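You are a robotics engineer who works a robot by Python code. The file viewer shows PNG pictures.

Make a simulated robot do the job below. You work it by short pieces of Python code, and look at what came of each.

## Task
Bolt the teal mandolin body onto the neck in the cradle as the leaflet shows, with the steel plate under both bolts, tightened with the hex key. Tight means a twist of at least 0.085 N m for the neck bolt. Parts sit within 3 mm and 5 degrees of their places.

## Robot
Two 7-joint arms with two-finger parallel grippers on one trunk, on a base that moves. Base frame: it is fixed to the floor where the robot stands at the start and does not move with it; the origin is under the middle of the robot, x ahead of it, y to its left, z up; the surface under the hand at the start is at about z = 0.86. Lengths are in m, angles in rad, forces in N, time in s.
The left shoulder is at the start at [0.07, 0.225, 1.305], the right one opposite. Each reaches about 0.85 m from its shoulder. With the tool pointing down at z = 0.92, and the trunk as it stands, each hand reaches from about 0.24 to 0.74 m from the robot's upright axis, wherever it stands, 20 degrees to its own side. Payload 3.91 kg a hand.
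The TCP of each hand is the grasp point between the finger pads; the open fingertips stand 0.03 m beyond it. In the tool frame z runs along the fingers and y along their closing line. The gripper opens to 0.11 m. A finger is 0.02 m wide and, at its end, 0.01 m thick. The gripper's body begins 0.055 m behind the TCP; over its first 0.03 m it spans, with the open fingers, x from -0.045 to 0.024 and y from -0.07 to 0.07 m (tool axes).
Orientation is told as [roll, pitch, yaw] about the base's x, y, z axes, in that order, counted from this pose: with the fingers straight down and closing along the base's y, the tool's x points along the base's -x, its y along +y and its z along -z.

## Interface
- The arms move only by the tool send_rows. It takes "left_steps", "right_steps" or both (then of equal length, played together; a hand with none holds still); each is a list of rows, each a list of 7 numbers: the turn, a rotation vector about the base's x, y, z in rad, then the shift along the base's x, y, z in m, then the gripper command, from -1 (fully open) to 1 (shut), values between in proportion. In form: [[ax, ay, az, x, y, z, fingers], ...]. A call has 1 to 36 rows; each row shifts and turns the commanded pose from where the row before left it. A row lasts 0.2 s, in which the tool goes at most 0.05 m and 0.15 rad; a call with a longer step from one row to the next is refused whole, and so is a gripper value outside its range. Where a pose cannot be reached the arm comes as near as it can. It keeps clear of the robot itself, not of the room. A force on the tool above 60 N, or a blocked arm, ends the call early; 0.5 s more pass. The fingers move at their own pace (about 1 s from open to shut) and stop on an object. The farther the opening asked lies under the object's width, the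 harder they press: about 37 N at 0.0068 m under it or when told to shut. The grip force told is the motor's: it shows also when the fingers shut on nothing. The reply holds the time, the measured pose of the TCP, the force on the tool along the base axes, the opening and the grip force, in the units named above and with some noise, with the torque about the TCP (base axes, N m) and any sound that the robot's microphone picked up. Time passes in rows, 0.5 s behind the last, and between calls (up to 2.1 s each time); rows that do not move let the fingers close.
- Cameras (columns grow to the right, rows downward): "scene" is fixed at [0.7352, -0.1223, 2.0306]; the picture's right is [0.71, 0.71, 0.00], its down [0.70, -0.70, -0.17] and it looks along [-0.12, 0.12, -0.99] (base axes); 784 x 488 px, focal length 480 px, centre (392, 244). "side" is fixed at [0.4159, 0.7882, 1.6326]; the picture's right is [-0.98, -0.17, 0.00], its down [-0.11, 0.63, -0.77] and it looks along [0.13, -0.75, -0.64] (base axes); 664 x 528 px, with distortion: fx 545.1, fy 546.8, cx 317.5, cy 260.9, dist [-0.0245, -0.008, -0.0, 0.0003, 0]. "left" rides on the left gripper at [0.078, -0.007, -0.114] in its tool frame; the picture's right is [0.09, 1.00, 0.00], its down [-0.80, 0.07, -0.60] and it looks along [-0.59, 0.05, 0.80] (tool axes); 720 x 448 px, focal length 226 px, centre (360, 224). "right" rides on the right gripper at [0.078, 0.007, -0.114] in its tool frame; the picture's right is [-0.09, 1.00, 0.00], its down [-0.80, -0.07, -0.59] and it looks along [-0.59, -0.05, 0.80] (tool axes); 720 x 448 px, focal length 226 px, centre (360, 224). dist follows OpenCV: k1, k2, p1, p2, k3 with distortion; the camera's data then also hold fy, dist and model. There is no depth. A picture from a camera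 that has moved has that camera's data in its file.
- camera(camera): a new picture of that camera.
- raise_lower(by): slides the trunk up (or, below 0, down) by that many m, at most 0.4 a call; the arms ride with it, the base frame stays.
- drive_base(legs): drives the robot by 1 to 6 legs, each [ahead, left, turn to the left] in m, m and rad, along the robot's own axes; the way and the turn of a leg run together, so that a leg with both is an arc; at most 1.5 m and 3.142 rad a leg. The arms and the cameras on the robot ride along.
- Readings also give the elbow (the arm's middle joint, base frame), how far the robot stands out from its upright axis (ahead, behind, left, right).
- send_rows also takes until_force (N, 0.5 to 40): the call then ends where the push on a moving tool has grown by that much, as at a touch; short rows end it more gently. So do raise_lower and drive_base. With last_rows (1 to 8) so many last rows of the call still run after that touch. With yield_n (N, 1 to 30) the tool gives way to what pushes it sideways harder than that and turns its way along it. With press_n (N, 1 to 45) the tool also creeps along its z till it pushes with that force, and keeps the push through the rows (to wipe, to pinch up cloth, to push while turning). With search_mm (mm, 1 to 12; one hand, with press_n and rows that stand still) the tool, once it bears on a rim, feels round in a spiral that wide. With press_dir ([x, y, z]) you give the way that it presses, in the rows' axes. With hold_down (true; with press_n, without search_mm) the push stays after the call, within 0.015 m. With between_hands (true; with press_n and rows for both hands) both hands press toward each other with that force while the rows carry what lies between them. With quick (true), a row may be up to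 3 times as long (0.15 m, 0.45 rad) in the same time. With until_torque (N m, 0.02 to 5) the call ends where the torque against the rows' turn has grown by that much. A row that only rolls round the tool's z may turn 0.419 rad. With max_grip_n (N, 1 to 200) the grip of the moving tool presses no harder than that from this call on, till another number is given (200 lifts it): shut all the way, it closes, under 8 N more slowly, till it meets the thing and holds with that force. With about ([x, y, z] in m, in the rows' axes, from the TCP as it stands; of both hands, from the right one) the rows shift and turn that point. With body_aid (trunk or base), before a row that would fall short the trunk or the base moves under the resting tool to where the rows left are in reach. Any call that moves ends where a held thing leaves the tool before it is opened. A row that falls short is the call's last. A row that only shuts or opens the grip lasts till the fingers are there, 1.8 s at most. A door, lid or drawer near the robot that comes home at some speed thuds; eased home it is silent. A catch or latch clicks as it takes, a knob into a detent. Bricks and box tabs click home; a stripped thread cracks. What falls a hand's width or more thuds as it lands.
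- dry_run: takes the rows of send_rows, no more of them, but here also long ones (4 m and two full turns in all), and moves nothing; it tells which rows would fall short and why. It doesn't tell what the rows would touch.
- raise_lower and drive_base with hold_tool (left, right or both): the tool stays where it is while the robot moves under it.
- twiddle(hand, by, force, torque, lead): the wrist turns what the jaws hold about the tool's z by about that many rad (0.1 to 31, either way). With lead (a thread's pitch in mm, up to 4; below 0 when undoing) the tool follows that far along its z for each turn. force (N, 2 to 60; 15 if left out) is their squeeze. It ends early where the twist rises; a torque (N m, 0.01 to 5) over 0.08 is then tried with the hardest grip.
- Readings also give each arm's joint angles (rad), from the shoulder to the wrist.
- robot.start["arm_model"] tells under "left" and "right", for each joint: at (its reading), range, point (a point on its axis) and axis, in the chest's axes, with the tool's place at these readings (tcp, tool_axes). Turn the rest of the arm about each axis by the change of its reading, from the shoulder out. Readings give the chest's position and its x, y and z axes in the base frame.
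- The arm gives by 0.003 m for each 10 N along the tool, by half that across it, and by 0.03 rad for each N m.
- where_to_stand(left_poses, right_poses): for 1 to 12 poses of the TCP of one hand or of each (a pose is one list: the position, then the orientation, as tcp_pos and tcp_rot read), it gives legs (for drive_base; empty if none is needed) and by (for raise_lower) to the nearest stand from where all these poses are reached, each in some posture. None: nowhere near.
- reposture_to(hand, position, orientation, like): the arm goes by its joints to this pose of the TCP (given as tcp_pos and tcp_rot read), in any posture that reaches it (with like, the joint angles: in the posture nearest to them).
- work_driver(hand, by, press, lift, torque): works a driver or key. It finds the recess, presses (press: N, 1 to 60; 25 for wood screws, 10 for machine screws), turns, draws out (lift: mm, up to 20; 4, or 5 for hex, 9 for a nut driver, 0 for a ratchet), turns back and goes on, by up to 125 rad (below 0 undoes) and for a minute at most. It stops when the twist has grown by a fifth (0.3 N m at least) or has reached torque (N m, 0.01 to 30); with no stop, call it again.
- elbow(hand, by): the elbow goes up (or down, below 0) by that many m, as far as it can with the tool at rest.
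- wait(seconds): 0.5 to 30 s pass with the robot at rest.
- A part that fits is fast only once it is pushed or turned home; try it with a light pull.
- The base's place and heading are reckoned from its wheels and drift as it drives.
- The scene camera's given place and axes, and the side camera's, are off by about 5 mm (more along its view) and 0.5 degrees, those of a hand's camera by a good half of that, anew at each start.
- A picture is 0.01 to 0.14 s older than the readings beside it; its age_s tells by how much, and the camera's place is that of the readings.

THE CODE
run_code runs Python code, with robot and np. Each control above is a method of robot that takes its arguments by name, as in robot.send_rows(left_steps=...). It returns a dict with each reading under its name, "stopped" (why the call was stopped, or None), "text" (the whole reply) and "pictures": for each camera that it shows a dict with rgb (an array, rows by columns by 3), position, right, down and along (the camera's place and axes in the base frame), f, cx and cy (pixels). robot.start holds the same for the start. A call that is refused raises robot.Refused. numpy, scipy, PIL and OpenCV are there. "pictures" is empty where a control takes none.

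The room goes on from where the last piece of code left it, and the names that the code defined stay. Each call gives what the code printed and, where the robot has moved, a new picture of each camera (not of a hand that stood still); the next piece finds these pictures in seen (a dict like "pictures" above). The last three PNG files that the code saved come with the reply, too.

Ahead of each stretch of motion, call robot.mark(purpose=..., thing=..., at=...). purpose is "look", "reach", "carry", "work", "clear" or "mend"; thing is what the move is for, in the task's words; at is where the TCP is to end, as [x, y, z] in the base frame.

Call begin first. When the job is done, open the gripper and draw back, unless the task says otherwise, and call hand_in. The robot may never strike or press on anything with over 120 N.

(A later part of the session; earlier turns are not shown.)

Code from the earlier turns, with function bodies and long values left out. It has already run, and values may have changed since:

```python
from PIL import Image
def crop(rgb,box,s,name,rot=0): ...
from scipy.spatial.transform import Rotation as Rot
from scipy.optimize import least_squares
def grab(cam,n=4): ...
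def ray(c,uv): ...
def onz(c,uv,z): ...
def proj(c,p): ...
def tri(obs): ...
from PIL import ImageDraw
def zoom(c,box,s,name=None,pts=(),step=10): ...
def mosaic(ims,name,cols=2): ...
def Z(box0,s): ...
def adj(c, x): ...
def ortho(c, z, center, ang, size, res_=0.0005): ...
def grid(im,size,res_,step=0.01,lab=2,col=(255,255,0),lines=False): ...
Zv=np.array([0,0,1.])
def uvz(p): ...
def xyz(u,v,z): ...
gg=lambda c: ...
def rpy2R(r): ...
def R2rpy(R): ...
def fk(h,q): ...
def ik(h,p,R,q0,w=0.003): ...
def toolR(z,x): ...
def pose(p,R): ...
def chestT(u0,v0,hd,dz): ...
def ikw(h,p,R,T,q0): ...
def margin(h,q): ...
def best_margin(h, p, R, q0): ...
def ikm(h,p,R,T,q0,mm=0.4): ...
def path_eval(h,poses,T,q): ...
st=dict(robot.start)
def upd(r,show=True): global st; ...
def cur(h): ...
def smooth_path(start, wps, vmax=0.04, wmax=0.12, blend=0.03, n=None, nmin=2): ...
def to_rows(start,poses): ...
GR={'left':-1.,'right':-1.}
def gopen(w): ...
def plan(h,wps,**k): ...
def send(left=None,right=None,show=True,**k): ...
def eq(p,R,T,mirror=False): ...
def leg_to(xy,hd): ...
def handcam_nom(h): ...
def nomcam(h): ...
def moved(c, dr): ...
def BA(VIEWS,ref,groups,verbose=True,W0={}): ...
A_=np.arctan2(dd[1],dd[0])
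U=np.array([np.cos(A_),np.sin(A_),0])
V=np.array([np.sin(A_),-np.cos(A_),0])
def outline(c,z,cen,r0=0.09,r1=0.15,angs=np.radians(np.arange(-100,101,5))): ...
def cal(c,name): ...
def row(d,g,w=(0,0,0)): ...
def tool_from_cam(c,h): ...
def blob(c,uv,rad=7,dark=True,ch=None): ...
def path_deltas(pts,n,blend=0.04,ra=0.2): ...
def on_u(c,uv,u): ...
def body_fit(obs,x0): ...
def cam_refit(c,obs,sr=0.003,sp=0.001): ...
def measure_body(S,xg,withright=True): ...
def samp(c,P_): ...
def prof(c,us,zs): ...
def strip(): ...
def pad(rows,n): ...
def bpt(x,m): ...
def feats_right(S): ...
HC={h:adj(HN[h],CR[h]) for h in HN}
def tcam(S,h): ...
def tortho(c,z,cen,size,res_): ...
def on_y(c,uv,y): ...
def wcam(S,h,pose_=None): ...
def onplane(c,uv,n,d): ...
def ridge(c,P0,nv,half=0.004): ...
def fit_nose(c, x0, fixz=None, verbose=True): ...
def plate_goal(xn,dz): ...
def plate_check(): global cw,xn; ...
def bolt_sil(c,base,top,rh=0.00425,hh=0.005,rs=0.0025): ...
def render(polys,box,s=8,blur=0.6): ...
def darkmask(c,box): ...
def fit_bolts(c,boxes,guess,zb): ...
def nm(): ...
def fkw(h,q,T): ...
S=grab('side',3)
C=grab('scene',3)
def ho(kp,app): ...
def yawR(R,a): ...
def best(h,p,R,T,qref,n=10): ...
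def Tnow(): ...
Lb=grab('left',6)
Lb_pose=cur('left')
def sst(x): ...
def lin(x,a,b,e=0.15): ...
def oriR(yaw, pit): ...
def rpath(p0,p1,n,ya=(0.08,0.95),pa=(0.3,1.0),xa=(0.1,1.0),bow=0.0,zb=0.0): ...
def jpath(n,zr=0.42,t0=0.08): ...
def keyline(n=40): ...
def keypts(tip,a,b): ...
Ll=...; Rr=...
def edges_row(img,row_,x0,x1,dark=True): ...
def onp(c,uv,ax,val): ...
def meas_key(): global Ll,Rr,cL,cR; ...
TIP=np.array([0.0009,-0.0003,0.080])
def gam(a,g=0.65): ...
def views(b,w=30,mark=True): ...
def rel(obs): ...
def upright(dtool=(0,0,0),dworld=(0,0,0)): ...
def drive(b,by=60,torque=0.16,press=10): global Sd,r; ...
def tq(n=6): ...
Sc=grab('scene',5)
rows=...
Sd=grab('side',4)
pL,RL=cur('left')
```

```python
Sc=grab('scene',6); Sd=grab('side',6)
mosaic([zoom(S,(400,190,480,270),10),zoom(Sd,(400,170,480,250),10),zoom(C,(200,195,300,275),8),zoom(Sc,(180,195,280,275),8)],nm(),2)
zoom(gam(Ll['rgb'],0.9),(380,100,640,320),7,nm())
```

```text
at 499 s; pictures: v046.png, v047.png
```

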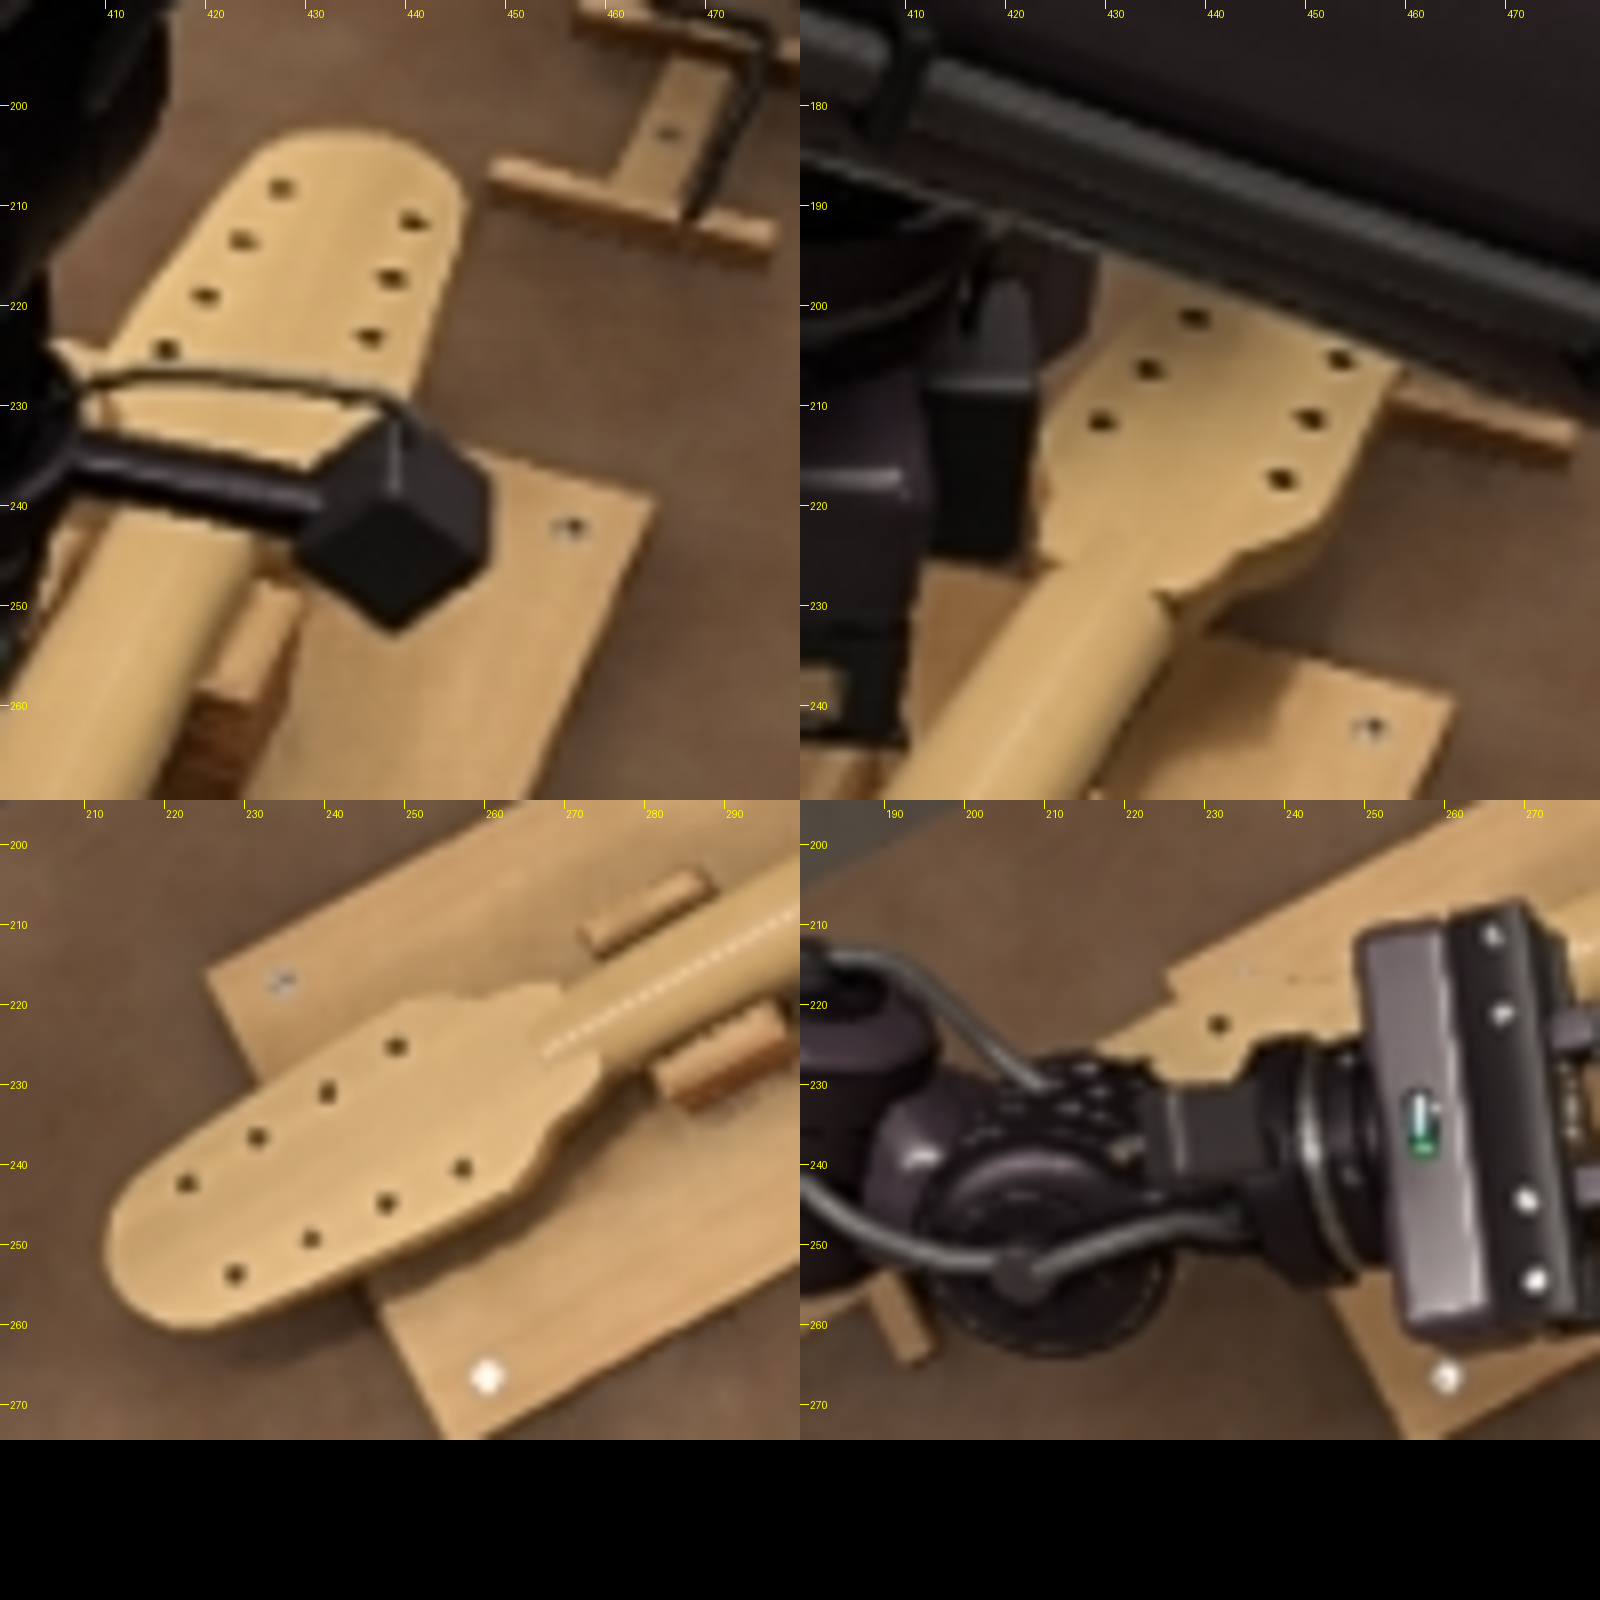

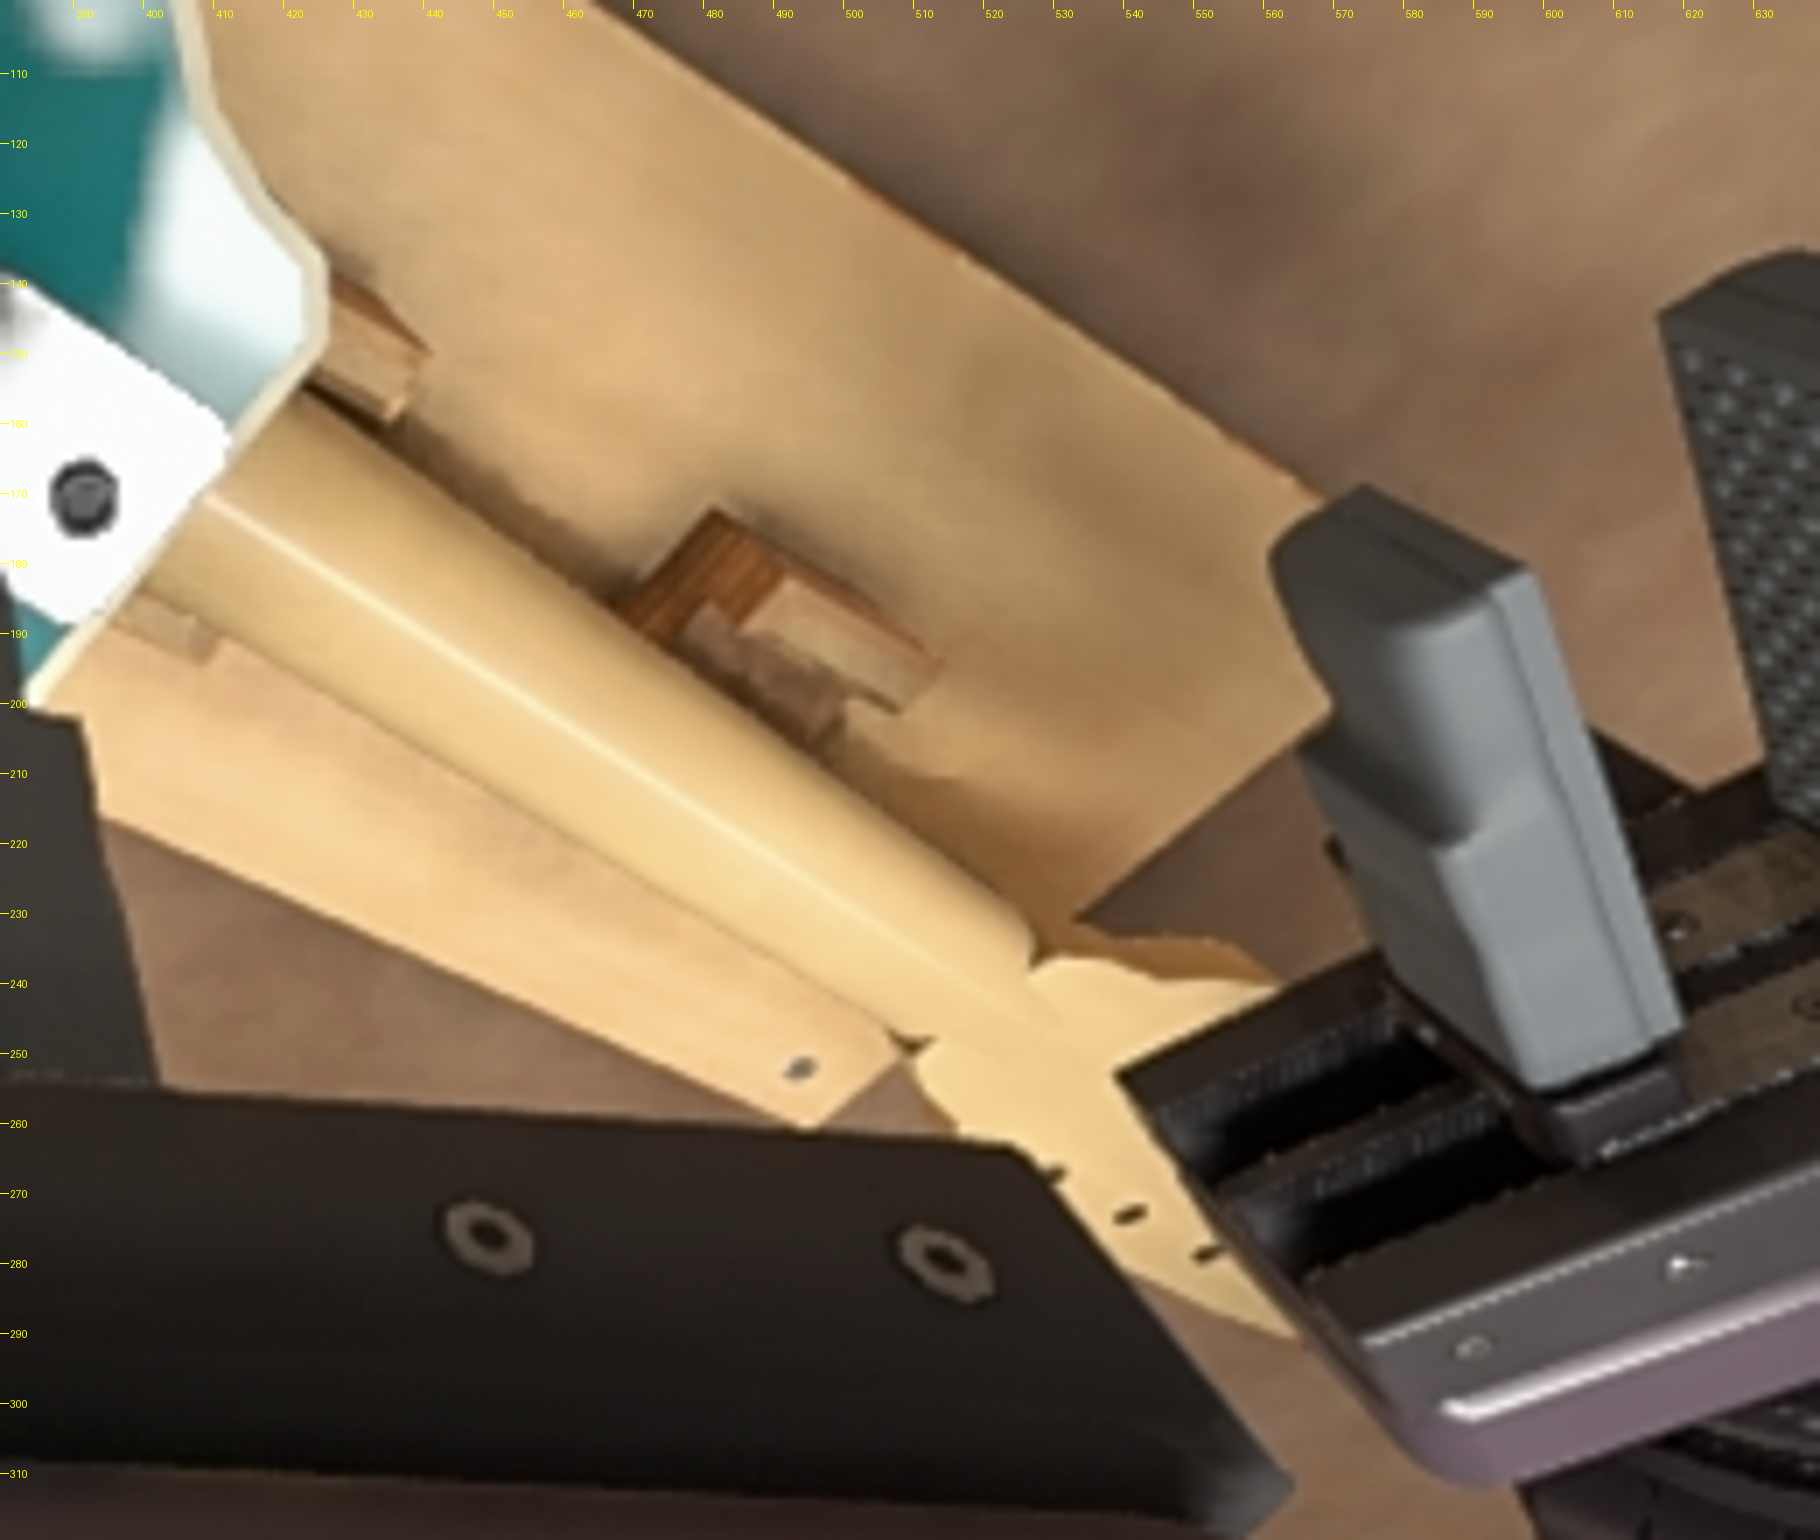

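```python
cS0,cC0,cS1,cC1=cal(S,'side'),cal(C,'scene'),cal(Sd,'side'),cal(Sc,'scene')
def bl(c,uv,dark=True,rad=3): return blob(c,(uv[0]+.5,uv[1]+.5),rad,dark)[:2]
pre={'h1':((416,224.3),(257.2,240.5)),'h2':((420,219),(247.8,244.8)),'h3':((423.7,213.5),(238.3,249.3)),'h4':((427.6,208.3),(228.8,253.6)),
     'n2':((436.4,223.2),(240.3,231)),'n3':((438.5,217.3),(231.6,236.6)),'n4':((440.7,211.7),(222.8,242.3)),
     's1':((392.3,358.3),(390.3,123.3)),'s2':((378.8,387.3),(413.8,111.3))}
M3={}
for k,(a,b) in pre.items():
    dk=k[0]!='s'; rad=2 if dk else 4
    M3[k],res=tri([(cS0,bl(cS0,a,dk,rad)),(cC0,bl(cC0,b,dk,rad))]); print(k,np.round(uvz(M3[k]),4),res)
M3['n1']=onz(cC0,bl(cC0,(249,225.2),True,2),M3['h1'][2])
def fitM(obs):
    c0=xyz(0.19,0.39,0.945)
    def tf(x,P): return Rot.from_rotvec(x[3]*U+x[4]*V+x[5]*Zv).apply(P-c0)+c0+x[0]*U+x[1]*V+x[2]*Zv
    O=[(c,k,bl(c,uv,k[0]!='s',2 if k[0]!='s' else 4)) for c,k,uv in obs]
    s=least_squares(lambda x:np.concatenate([proj(c,tf(x,M3[k]))-uv for c,k,uv in O]),np.zeros(6))
    print('du,dv,dz mm',np.round(s.x[:3]*1000,1),'rot about U,V,Z deg',np.round(np.degrees(s.x[3:]),2),'rms',np.round(np.sqrt(np.mean(s.fun**2)),2))
    return lambda P: tf(s.x,P)
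TF=fitM([(cS1,'h1',(429.7,211.7)),(cS1,'h2',(434.5,206.4)),(cS1,'h3',(439,201.2)),(cS1,'n1',(447.6,217.4)),(cS1,'n2',(450.6,211.3)),(cS1,'n3',(453.5,205.5)),(cC1,'n1',(231.7,222.5)),(cS1,'s1',(389,342.5)),(cS1,'s2',(372,370)),(cC1,'s1',(384,133)),(cC1,'s2',(408.7,122.7))])
for u in (-0.23,-0.1,-0.04,0.02,0.06,0.1,0.14,0.19,0.4): print(u,np.round(uvz(TF(xyz(u,0.39,0.905)))-[u,0.39,0.905],4))
```

```text
h1 [-0.1084  0.4125  0.9098] [array([-0.2,  0. ]), array([-0.1, -0.1])]
h2 [-0.1324  0.4105  0.909 ] [array([-0.,  0.]), array([-0., -0.])]
h3 [-0.1563  0.4095  0.91  ] [array([-0.1,  0. ]), array([-0.1, -0.1])]
h4 [-0.1804  0.4075  0.9097] [array([-0.1,  0. ]), array([-0.1, -0.1])]
n2 [-0.1324  0.3725  0.9099] [array([-0.,  0.]), array([-0., -0.])]
n3 [-0.1566  0.3743  0.9097] [array([-0.1,  0. ]), array([-0.1, -0.1])]
n4 [-0.1805  0.3764  0.9103] [array([-0.1,  0. ]), array([-0.1, -0.1])]
s1 [0.3004 0.3255 0.9392] [array([ 0.1, -0. ]), array([0., 0.])]
s2 [0.3643 0.3253 0.9388] [array([ 0.1, -0. ]), array([0.1, 0. ])]
du,dv,dz mm [-30.    6.    9.3] rot about U,V,Z deg [-0.65 -2.12 -4.93] rms 0.14
-0.23 [-0.0297 -0.0298  0.0247]
-0.1 [-0.0303 -0.0186  0.0199]
-0.04 [-0.0305 -0.0134  0.0177]
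0.02 [-0.0308 -0.0083  0.0155]
0.06 [-0.031  -0.0048  0.0141]
0.1 [-0.0311 -0.0014  0.0126]
0.14 [-0.0313  0.0021  0.0112]
0.19 [-0.0315  0.0064  0.0094]
0.4 [-0.0324  0.0245  0.0017]
at 499 s; pictures: none, as the robot has not moved
```

```python
def oview(c,z,uc=0.03,vc=0.39,size=(0.36,0.12),res=0.0002,gm=0.9):
    im=ortho(c,z,xyz(uc,vc,z),A_+np.pi,size,res)  # right = -U, up = +V
    im=Image.fromarray(gam(im,gm)); d=ImageDraw.Draw(im)
    for u in np.arange(-0.4,0.6,0.02):
        x=(uc+size[0]/2-u)/res
        if 0<x<im.width: d.line([x,0,x,12],fill=(255,255,0)); d.text((x+2,12),'%.2f'%u,fill=(255,255,0))
    for v in np.arange(0.2,0.7,0.01):
        y=(vc+size[1]/2-v)/res
        if 0<y<im.height: d.line([0,y,12,y],fill=(255,255,0)); d.text((14,y-5),'%.2f'%v,fill=(255,255,0))
    return im
print(A_,U)
mosaic([oview(cC0,0.903),oview(wcam(Lb,'left',Lb_pose),0.903),oview(wcam(Ll,'left'),0.903)],nm(),1)
```

```text
1.2973270849941207 [0.2701 0.9628 0.    ]
at 499 s; pictures: v048.png
```

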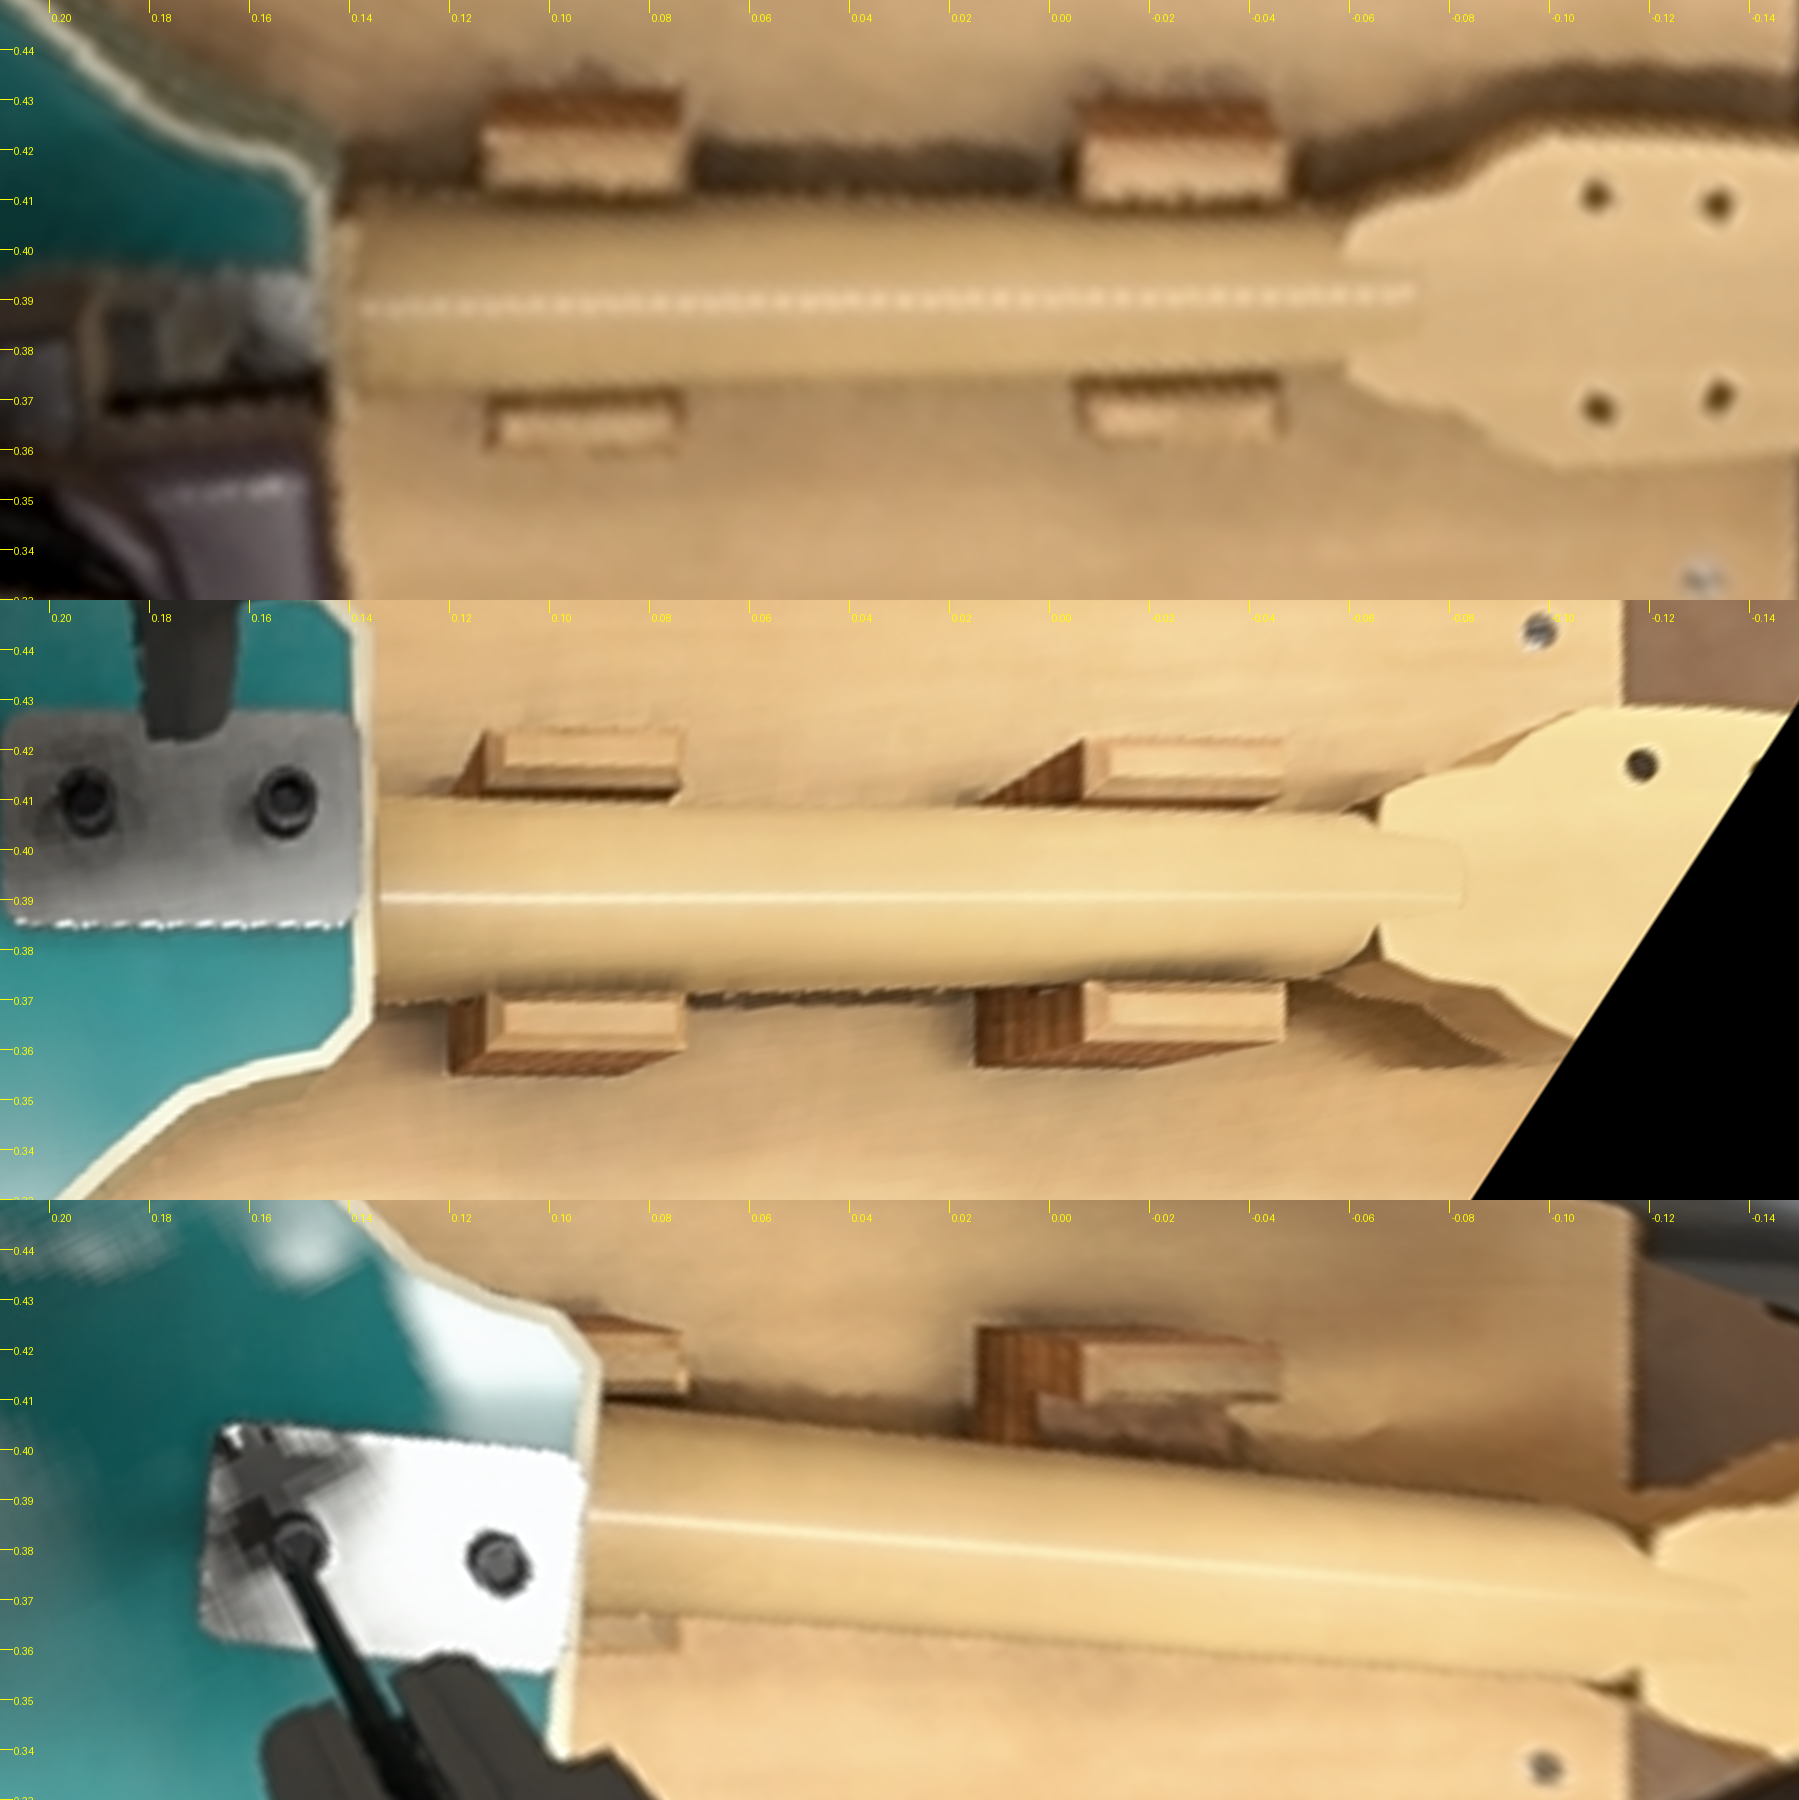

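```python
th=np.radians(65)
RN1=toolR(U*np.cos(th)-Zv*np.sin(th),U*np.sin(th)+Zv*np.cos(th)); PN1=xyz(0.039,0.3915,0.912)
Rm=np.stack([TF(PN1+e*0.1)-TF(PN1) for e in np.eye(3)],1)/0.1
PN0=TF(PN1); RN0=Rm@RN1; print(np.round(uvz(PN0),4))
T=Tnow(); qr=np.array(st['right_joint angles']); g=gopen(0.058)
pre_=PN0-RN0[:,2]*0.045
wps=[(pre_+[0,0,0.035]+V*0.015,RN0,g),(pre_,RN0,g)]
sR=(*cur('right'),GR['right']); ps=smooth_path(sR,wps+[(PN0,RN0,g),(PN1,RN1,g)])
e,m,qs=path_eval('right',[(p,R) for p,R,g_ in ps],T,qr)
print(e,m)
for (p,R,g_),q in zip(ps,qs):
    pts=fkw('right',q,T)[2]; camp=p+R@HC['right']['position']
    print(np.round(uvz(p),3),np.round(q,2),'cam',np.round(uvz(camp),3),'wr',np.round(uvz(pts[5]),2),'el',np.round(uvz(pts[3]),2))
print(robot.dry_run(right_steps=to_rows(sR,ps))['text'])
# key in the left hand now
pL,RL=cur('left')
obs_tip=[(wcam(Rr,'right'),(257.0,201.3)),(cal(Sd,'side'),(383.9,282.0))]
print([np.round(proj(c,pL+RL@np.array([x,0,0.081])),1).tolist() for c,_ in obs_tip for x in (0.001,0.004)])
mosaic([zoom(gam(Rr['rgb']),(170,90,290,230),7),zoom(gam(Sd['rgb']),(355,220,415,300),12)],nm(),2)
```

```text
[0.0083 0.3848 0.9269]
1.7713340688140413e-05 (np.float64(0.16975553493379536), np.int64(4))
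[0.002 0.469 1.019] [ 1.15  1.2  -2.1   2.01  0.51  0.49 -2.14] cam [-0.108  0.442  1.099] wr [-0.18  0.4   1.02] el [-0.41  0.25  1.24]
[0.001 0.463 1.018] [ 1.22  1.24 -2.12  2.06  0.39  0.44 -2.18] cam [-0.102  0.439  1.107] wr [-0.18  0.4   1.04] el [-0.42  0.24  1.25]
[-0.     0.456  1.016] [ 1.3   1.29 -2.12  2.13  0.22  0.37 -2.21] cam [-0.092  0.437  1.117] wr [-0.18  0.4   1.06] el [-0.42  0.23  1.26]
[-0.001  0.449  1.015] [ 1.38  1.32 -2.12  2.18  0.05  0.3  -2.22] cam [-0.082  0.434  1.126] wr [-0.17  0.4   1.08] el [-0.42  0.23  1.27]
[-0.002  0.442  1.013] [ 1.44  1.34 -2.09  2.23 -0.11  0.22 -2.21] cam [-0.07   0.431  1.133] wr [-0.17  0.4   1.1 ] el [-0.43  0.22  1.28]
[-0.003  0.434  1.011] [ 1.47  1.34 -2.04  2.27 -0.27  0.14 -2.19] cam [-0.057  0.428  1.139] wr [-0.16  0.4   1.12] el [-0.43  0.23  1.28]
[-0.005  0.427  1.01 ] [ 1.47  1.32 -1.96  2.3  -0.42  0.07 -2.14] cam [-0.043  0.425  1.143] wr [-0.15  0.39  1.13] el [-0.42  0.23  1.28]
[-0.006  0.42   1.008] [ 1.44  1.28 -1.85  2.33 -0.59  0.   -2.08] cam [-0.029  0.422  1.145] wr [-0.13  0.39  1.15] el [-0.42  0.24  1.28]
[-0.007  0.413  1.007] [ 1.37  1.23 -1.7   2.34 -0.78 -0.05 -2.  ] cam [-0.014  0.418  1.145] wr [-0.12  0.39  1.16] el [-0.41  0.26  1.27]
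[-0.008  0.405  1.005] [ 1.25  1.14 -1.49  2.34 -1.   -0.11 -1.93] cam [0.001 0.414 1.143] wr [-0.1   0.39  1.17] el [-0.4   0.28  1.25]
[-0.009  0.397  0.997] [ 1.31  1.07 -1.54  2.34 -1.09 -0.15 -1.85] cam [0.013 0.408 1.133] wr [-0.09  0.39  1.17] el [-0.39  0.3   1.26]
[-0.006  0.386  0.968] [ 1.2   1.03 -1.54  2.32 -1.08 -0.24 -1.89] cam [0.02  0.398 1.104] wr [-0.08  0.38  1.14] el [-0.38  0.3   1.24]
[0.009 0.385 0.935] [ 1.01  0.96 -1.45  2.23 -1.07 -0.33 -1.99] cam [0.034 0.397 1.07 ] wr [-0.07  0.38  1.11] el [-0.37  0.3   1.2 ]
[0.03  0.39  0.916] [ 0.94  0.88 -1.43  2.14 -1.05 -0.35 -2.07] cam [0.053 0.401 1.052] wr [-0.05  0.39  1.09] el [-0.36  0.31  1.18]
[0.039 0.392 0.912] [ 0.94  0.85 -1.43  2.11 -1.04 -0.34 -2.1 ] cam [0.061 0.403 1.048] wr [-0.04  0.39  1.08] el [-0.35  0.31  1.18]
every row is in reach
[[254.7, 205.9], [257.1, 204.9], [386.1, 282.3], [384.5, 282.2]]
at 499 s; pictures: scene, side, v049.png
```

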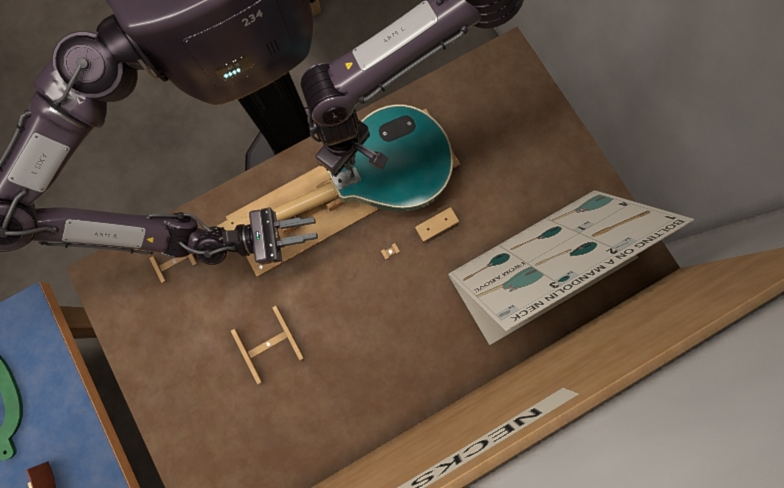

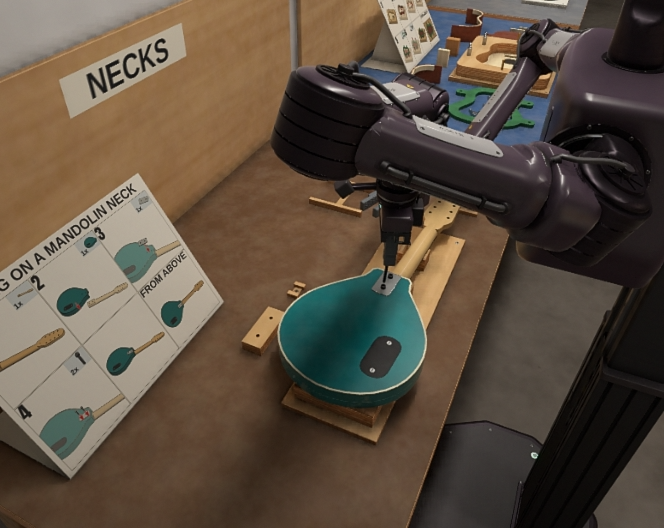

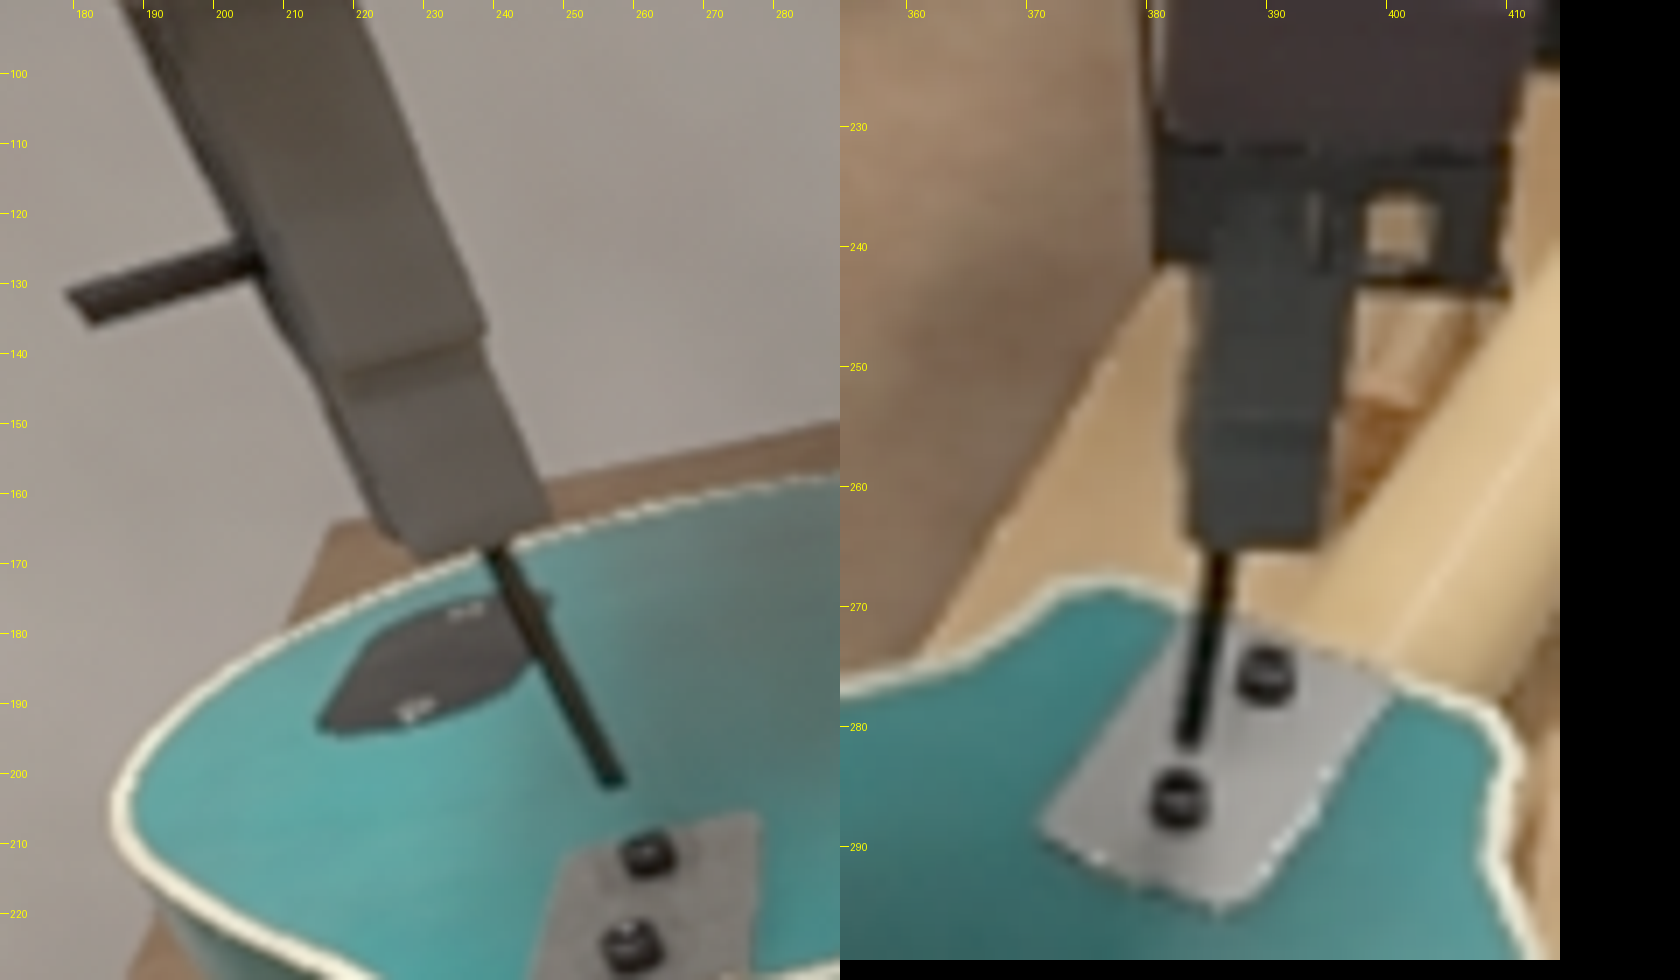

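```python
KP_Rr,KP_Sd,KP_Ll,KP_L,KP_R=Rr,Sd,Ll,cur('left'),cur('right')
pL,RL=cur('left')
rowsR=plan('right',[(pre_+[0,0,0.028]+V*0.012,RN0,g),(pre_,RN0,g)],vmax=0.03,wmax=0.125,blend=0.02)
for k in range(len(rowsR)): rowsR[k][6]=g
Rw3=rpy2R([0,0,1.775+np.pi/3])
rowsL=pad(plan('left',[(pL+[0,0,0.016],Rw3,1.0)],n=6),len(rowsR))
d=robot.dry_run(left_steps=rowsL,right_steps=rowsR); print(len(rowsR),d['text'])
if 'every row is in reach' in d['text']:
    robot.mark(purpose='mend',thing='neck',at=[float(x) for x in PN0])
    r=send(left=rowsL,right=rowsR)
    Rr=grab('right',4); cw=wcam(Rr,'right')
    pts=[TF(xyz(u,0.3915+s*(0.0185+u*0.015),0.893)) for u in np.arange(-0.04,0.13,0.02) for s in (-1,1)]
    zoom(Rr,(240,60,470,260),6,nm(),proj(cw,np.array(pts)))
```

```text
13 every row is in reach
time: 501.7
left_tcp_pos: [0.4201, 0.0474, 1.0615]
left_tcp_rot: [0.002, 0.001, 2.829]
left_contact_force: [0.2, -0.7, 0.3]
left_wrist_torque: [0.01, -0.01, 0.01]
left_opening: 0.0044
left_grasp_force: 36.9
left_joint angles: [2.035, 0.469, -1.899, 2.276, -1.222, 0.241, 0.152]
left_elbow: [0.4817, 0.3161, 1.414]
right_tcp_pos: [0.3676, -0.1121, 0.9689]
right_tcp_rot: [0.013, 0.405, -1.925]
right_contact_force: [-0.3, -0.2, -0.2]
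right_wrist_torque: [-0.01, 0.03, 0.0]
right_opening: 0.0583
right_grasp_force: 0.0
right_joint angles: [1.674, 0.995, -2.066, 2.368, -0.827, -0.182, -1.815]
right_elbow: [0.2072, -0.4496, 1.3068]
left joints allow a turn about the tool's z of: [3.316, -2.793]
right joints allow a turn about the tool's z of: [4.887, -1.222]
trunk travel left (down, up): [-0.794, 0.146]
robot x, y, heading: [0.082, 0.0624, -0.261]
stands out: [0.431, 0.265, 0.412, 0.54]
chest position: [0.0892, 0.062, 1.2976]
chest axes: [[0.9672, -0.2538, -0.0034], [0.2538, 0.9672, 0.0008], [0.0031, -0.0016, 1.0]]
at 502 s; pictures: scene, right, left, side, v050.png
```

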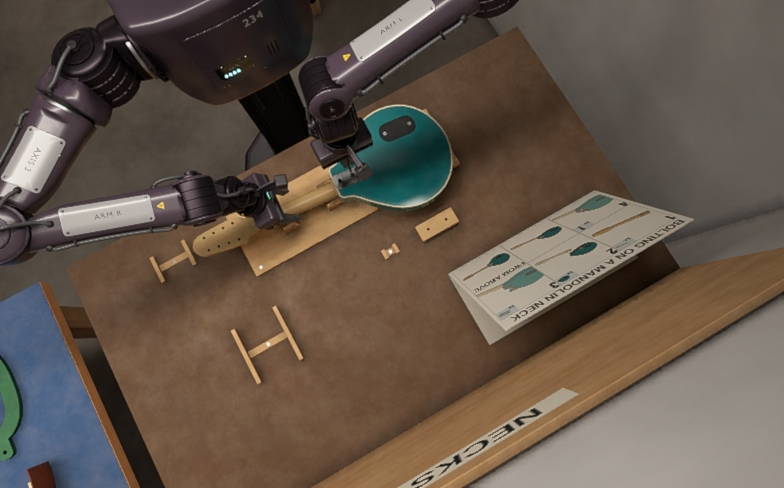

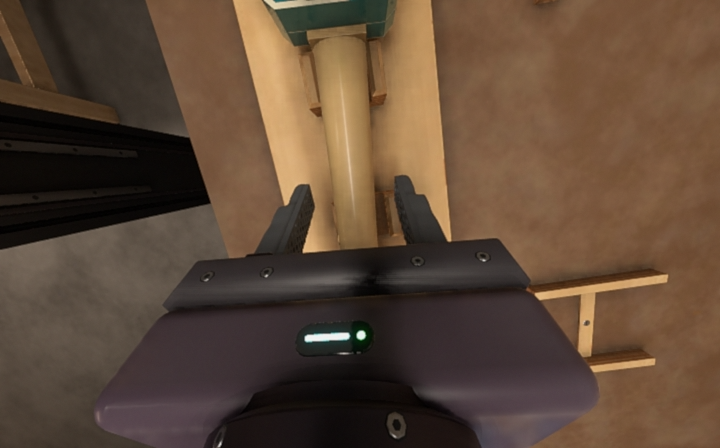

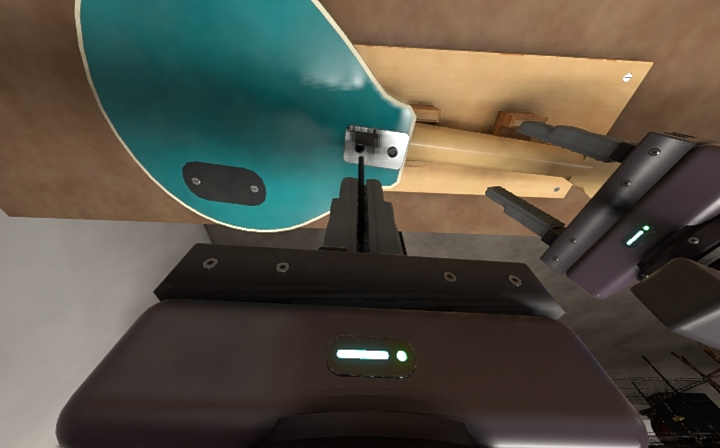

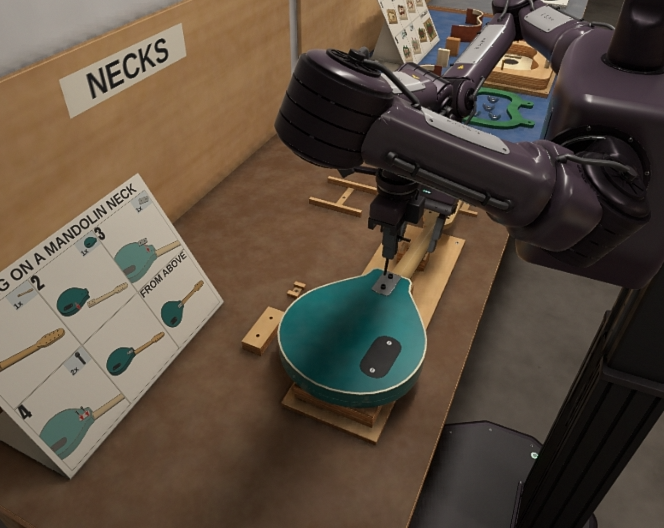

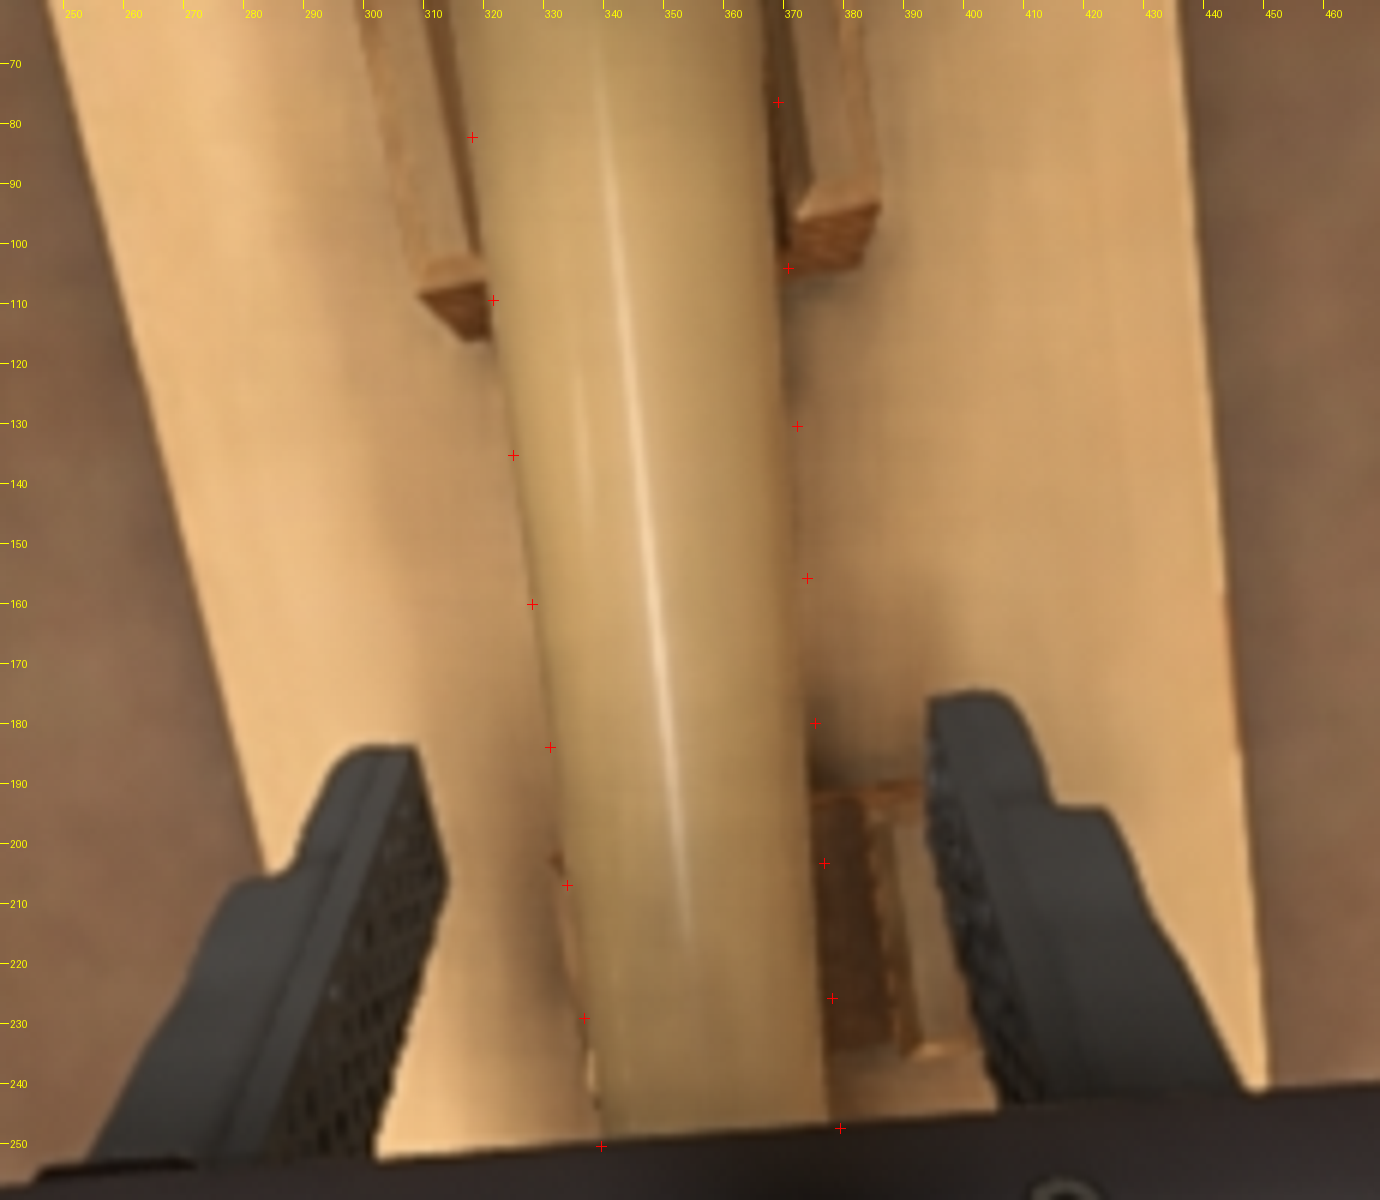

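```python
PN0b=PN0-V*0.0007
rows=plan('right',[(PN0b,RN0,g)],vmax=0.008)
r=send(right=rows,until_force=5,show=False); print(r['stopped'],np.round(uvz(cur('right')[0]),4),st['right_contact_force'])
if r['stopped'] is None and np.linalg.norm(cur('right')[0]-PN0b)<0.004:
    r=send(right=[row([0,0,0],1.0)],max_grip_n=200)
Rr=grab('right',4); zoom(Rr,(200,0,500,270),5,nm())
```

```text
None [0.0095 0.382  0.9265] [0.3, -0.3, 0.9]
time: 506.0
left_tcp_pos: [0.4205, 0.0474, 1.0613]
left_tcp_rot: [0.002, 0.001, 2.829]
left_contact_force: [0.7, -0.7, -0.8]
left_mean force: [-0.02, -0.1, -0.02]
left_wrist_torque: [-0.02, 0.01, 0.02]
left_opening: 0.0044
left_grasp_force: 37.0
left_joint angles: [2.035, 0.469, -1.897, 2.278, -1.222, 0.239, 0.154]
left_elbow: [0.4817, 0.3161, 1.414]
right_tcp_pos: [0.3711, -0.096, 0.9265]
right_tcp_rot: [0.018, 0.396, -1.929]
right_contact_force: [3.5, -1.1, 2.0]
right_mean force: [1.62, -0.63, 0.65]
right_wrist_torque: [0.1, -0.24, 0.1]
right_opening: 0.0355
right_grasp_force: 37.1
right_joint angles: [1.55, 0.88, -2.093, 2.272, -0.742, -0.283, -1.848]
right_elbow: [0.2369, -0.4355, 1.2822]
right joints allow a turn about the tool's z of: [4.887, -1.222]
trunk travel left (down, up): [-0.794, 0.146]
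robot x, y, heading: [0.0821, 0.0624, -0.261]
stands out: [0.431, 0.265, 0.413, 0.521]
chest position: [0.0896, 0.0608, 1.2979]
chest axes: [[0.9673, -0.2538, -0.004], [0.2538, 0.9673, 0.0006], [0.0037, -0.0017, 1.0]]
at 506 s; pictures: scene, right, side, v051.png
```

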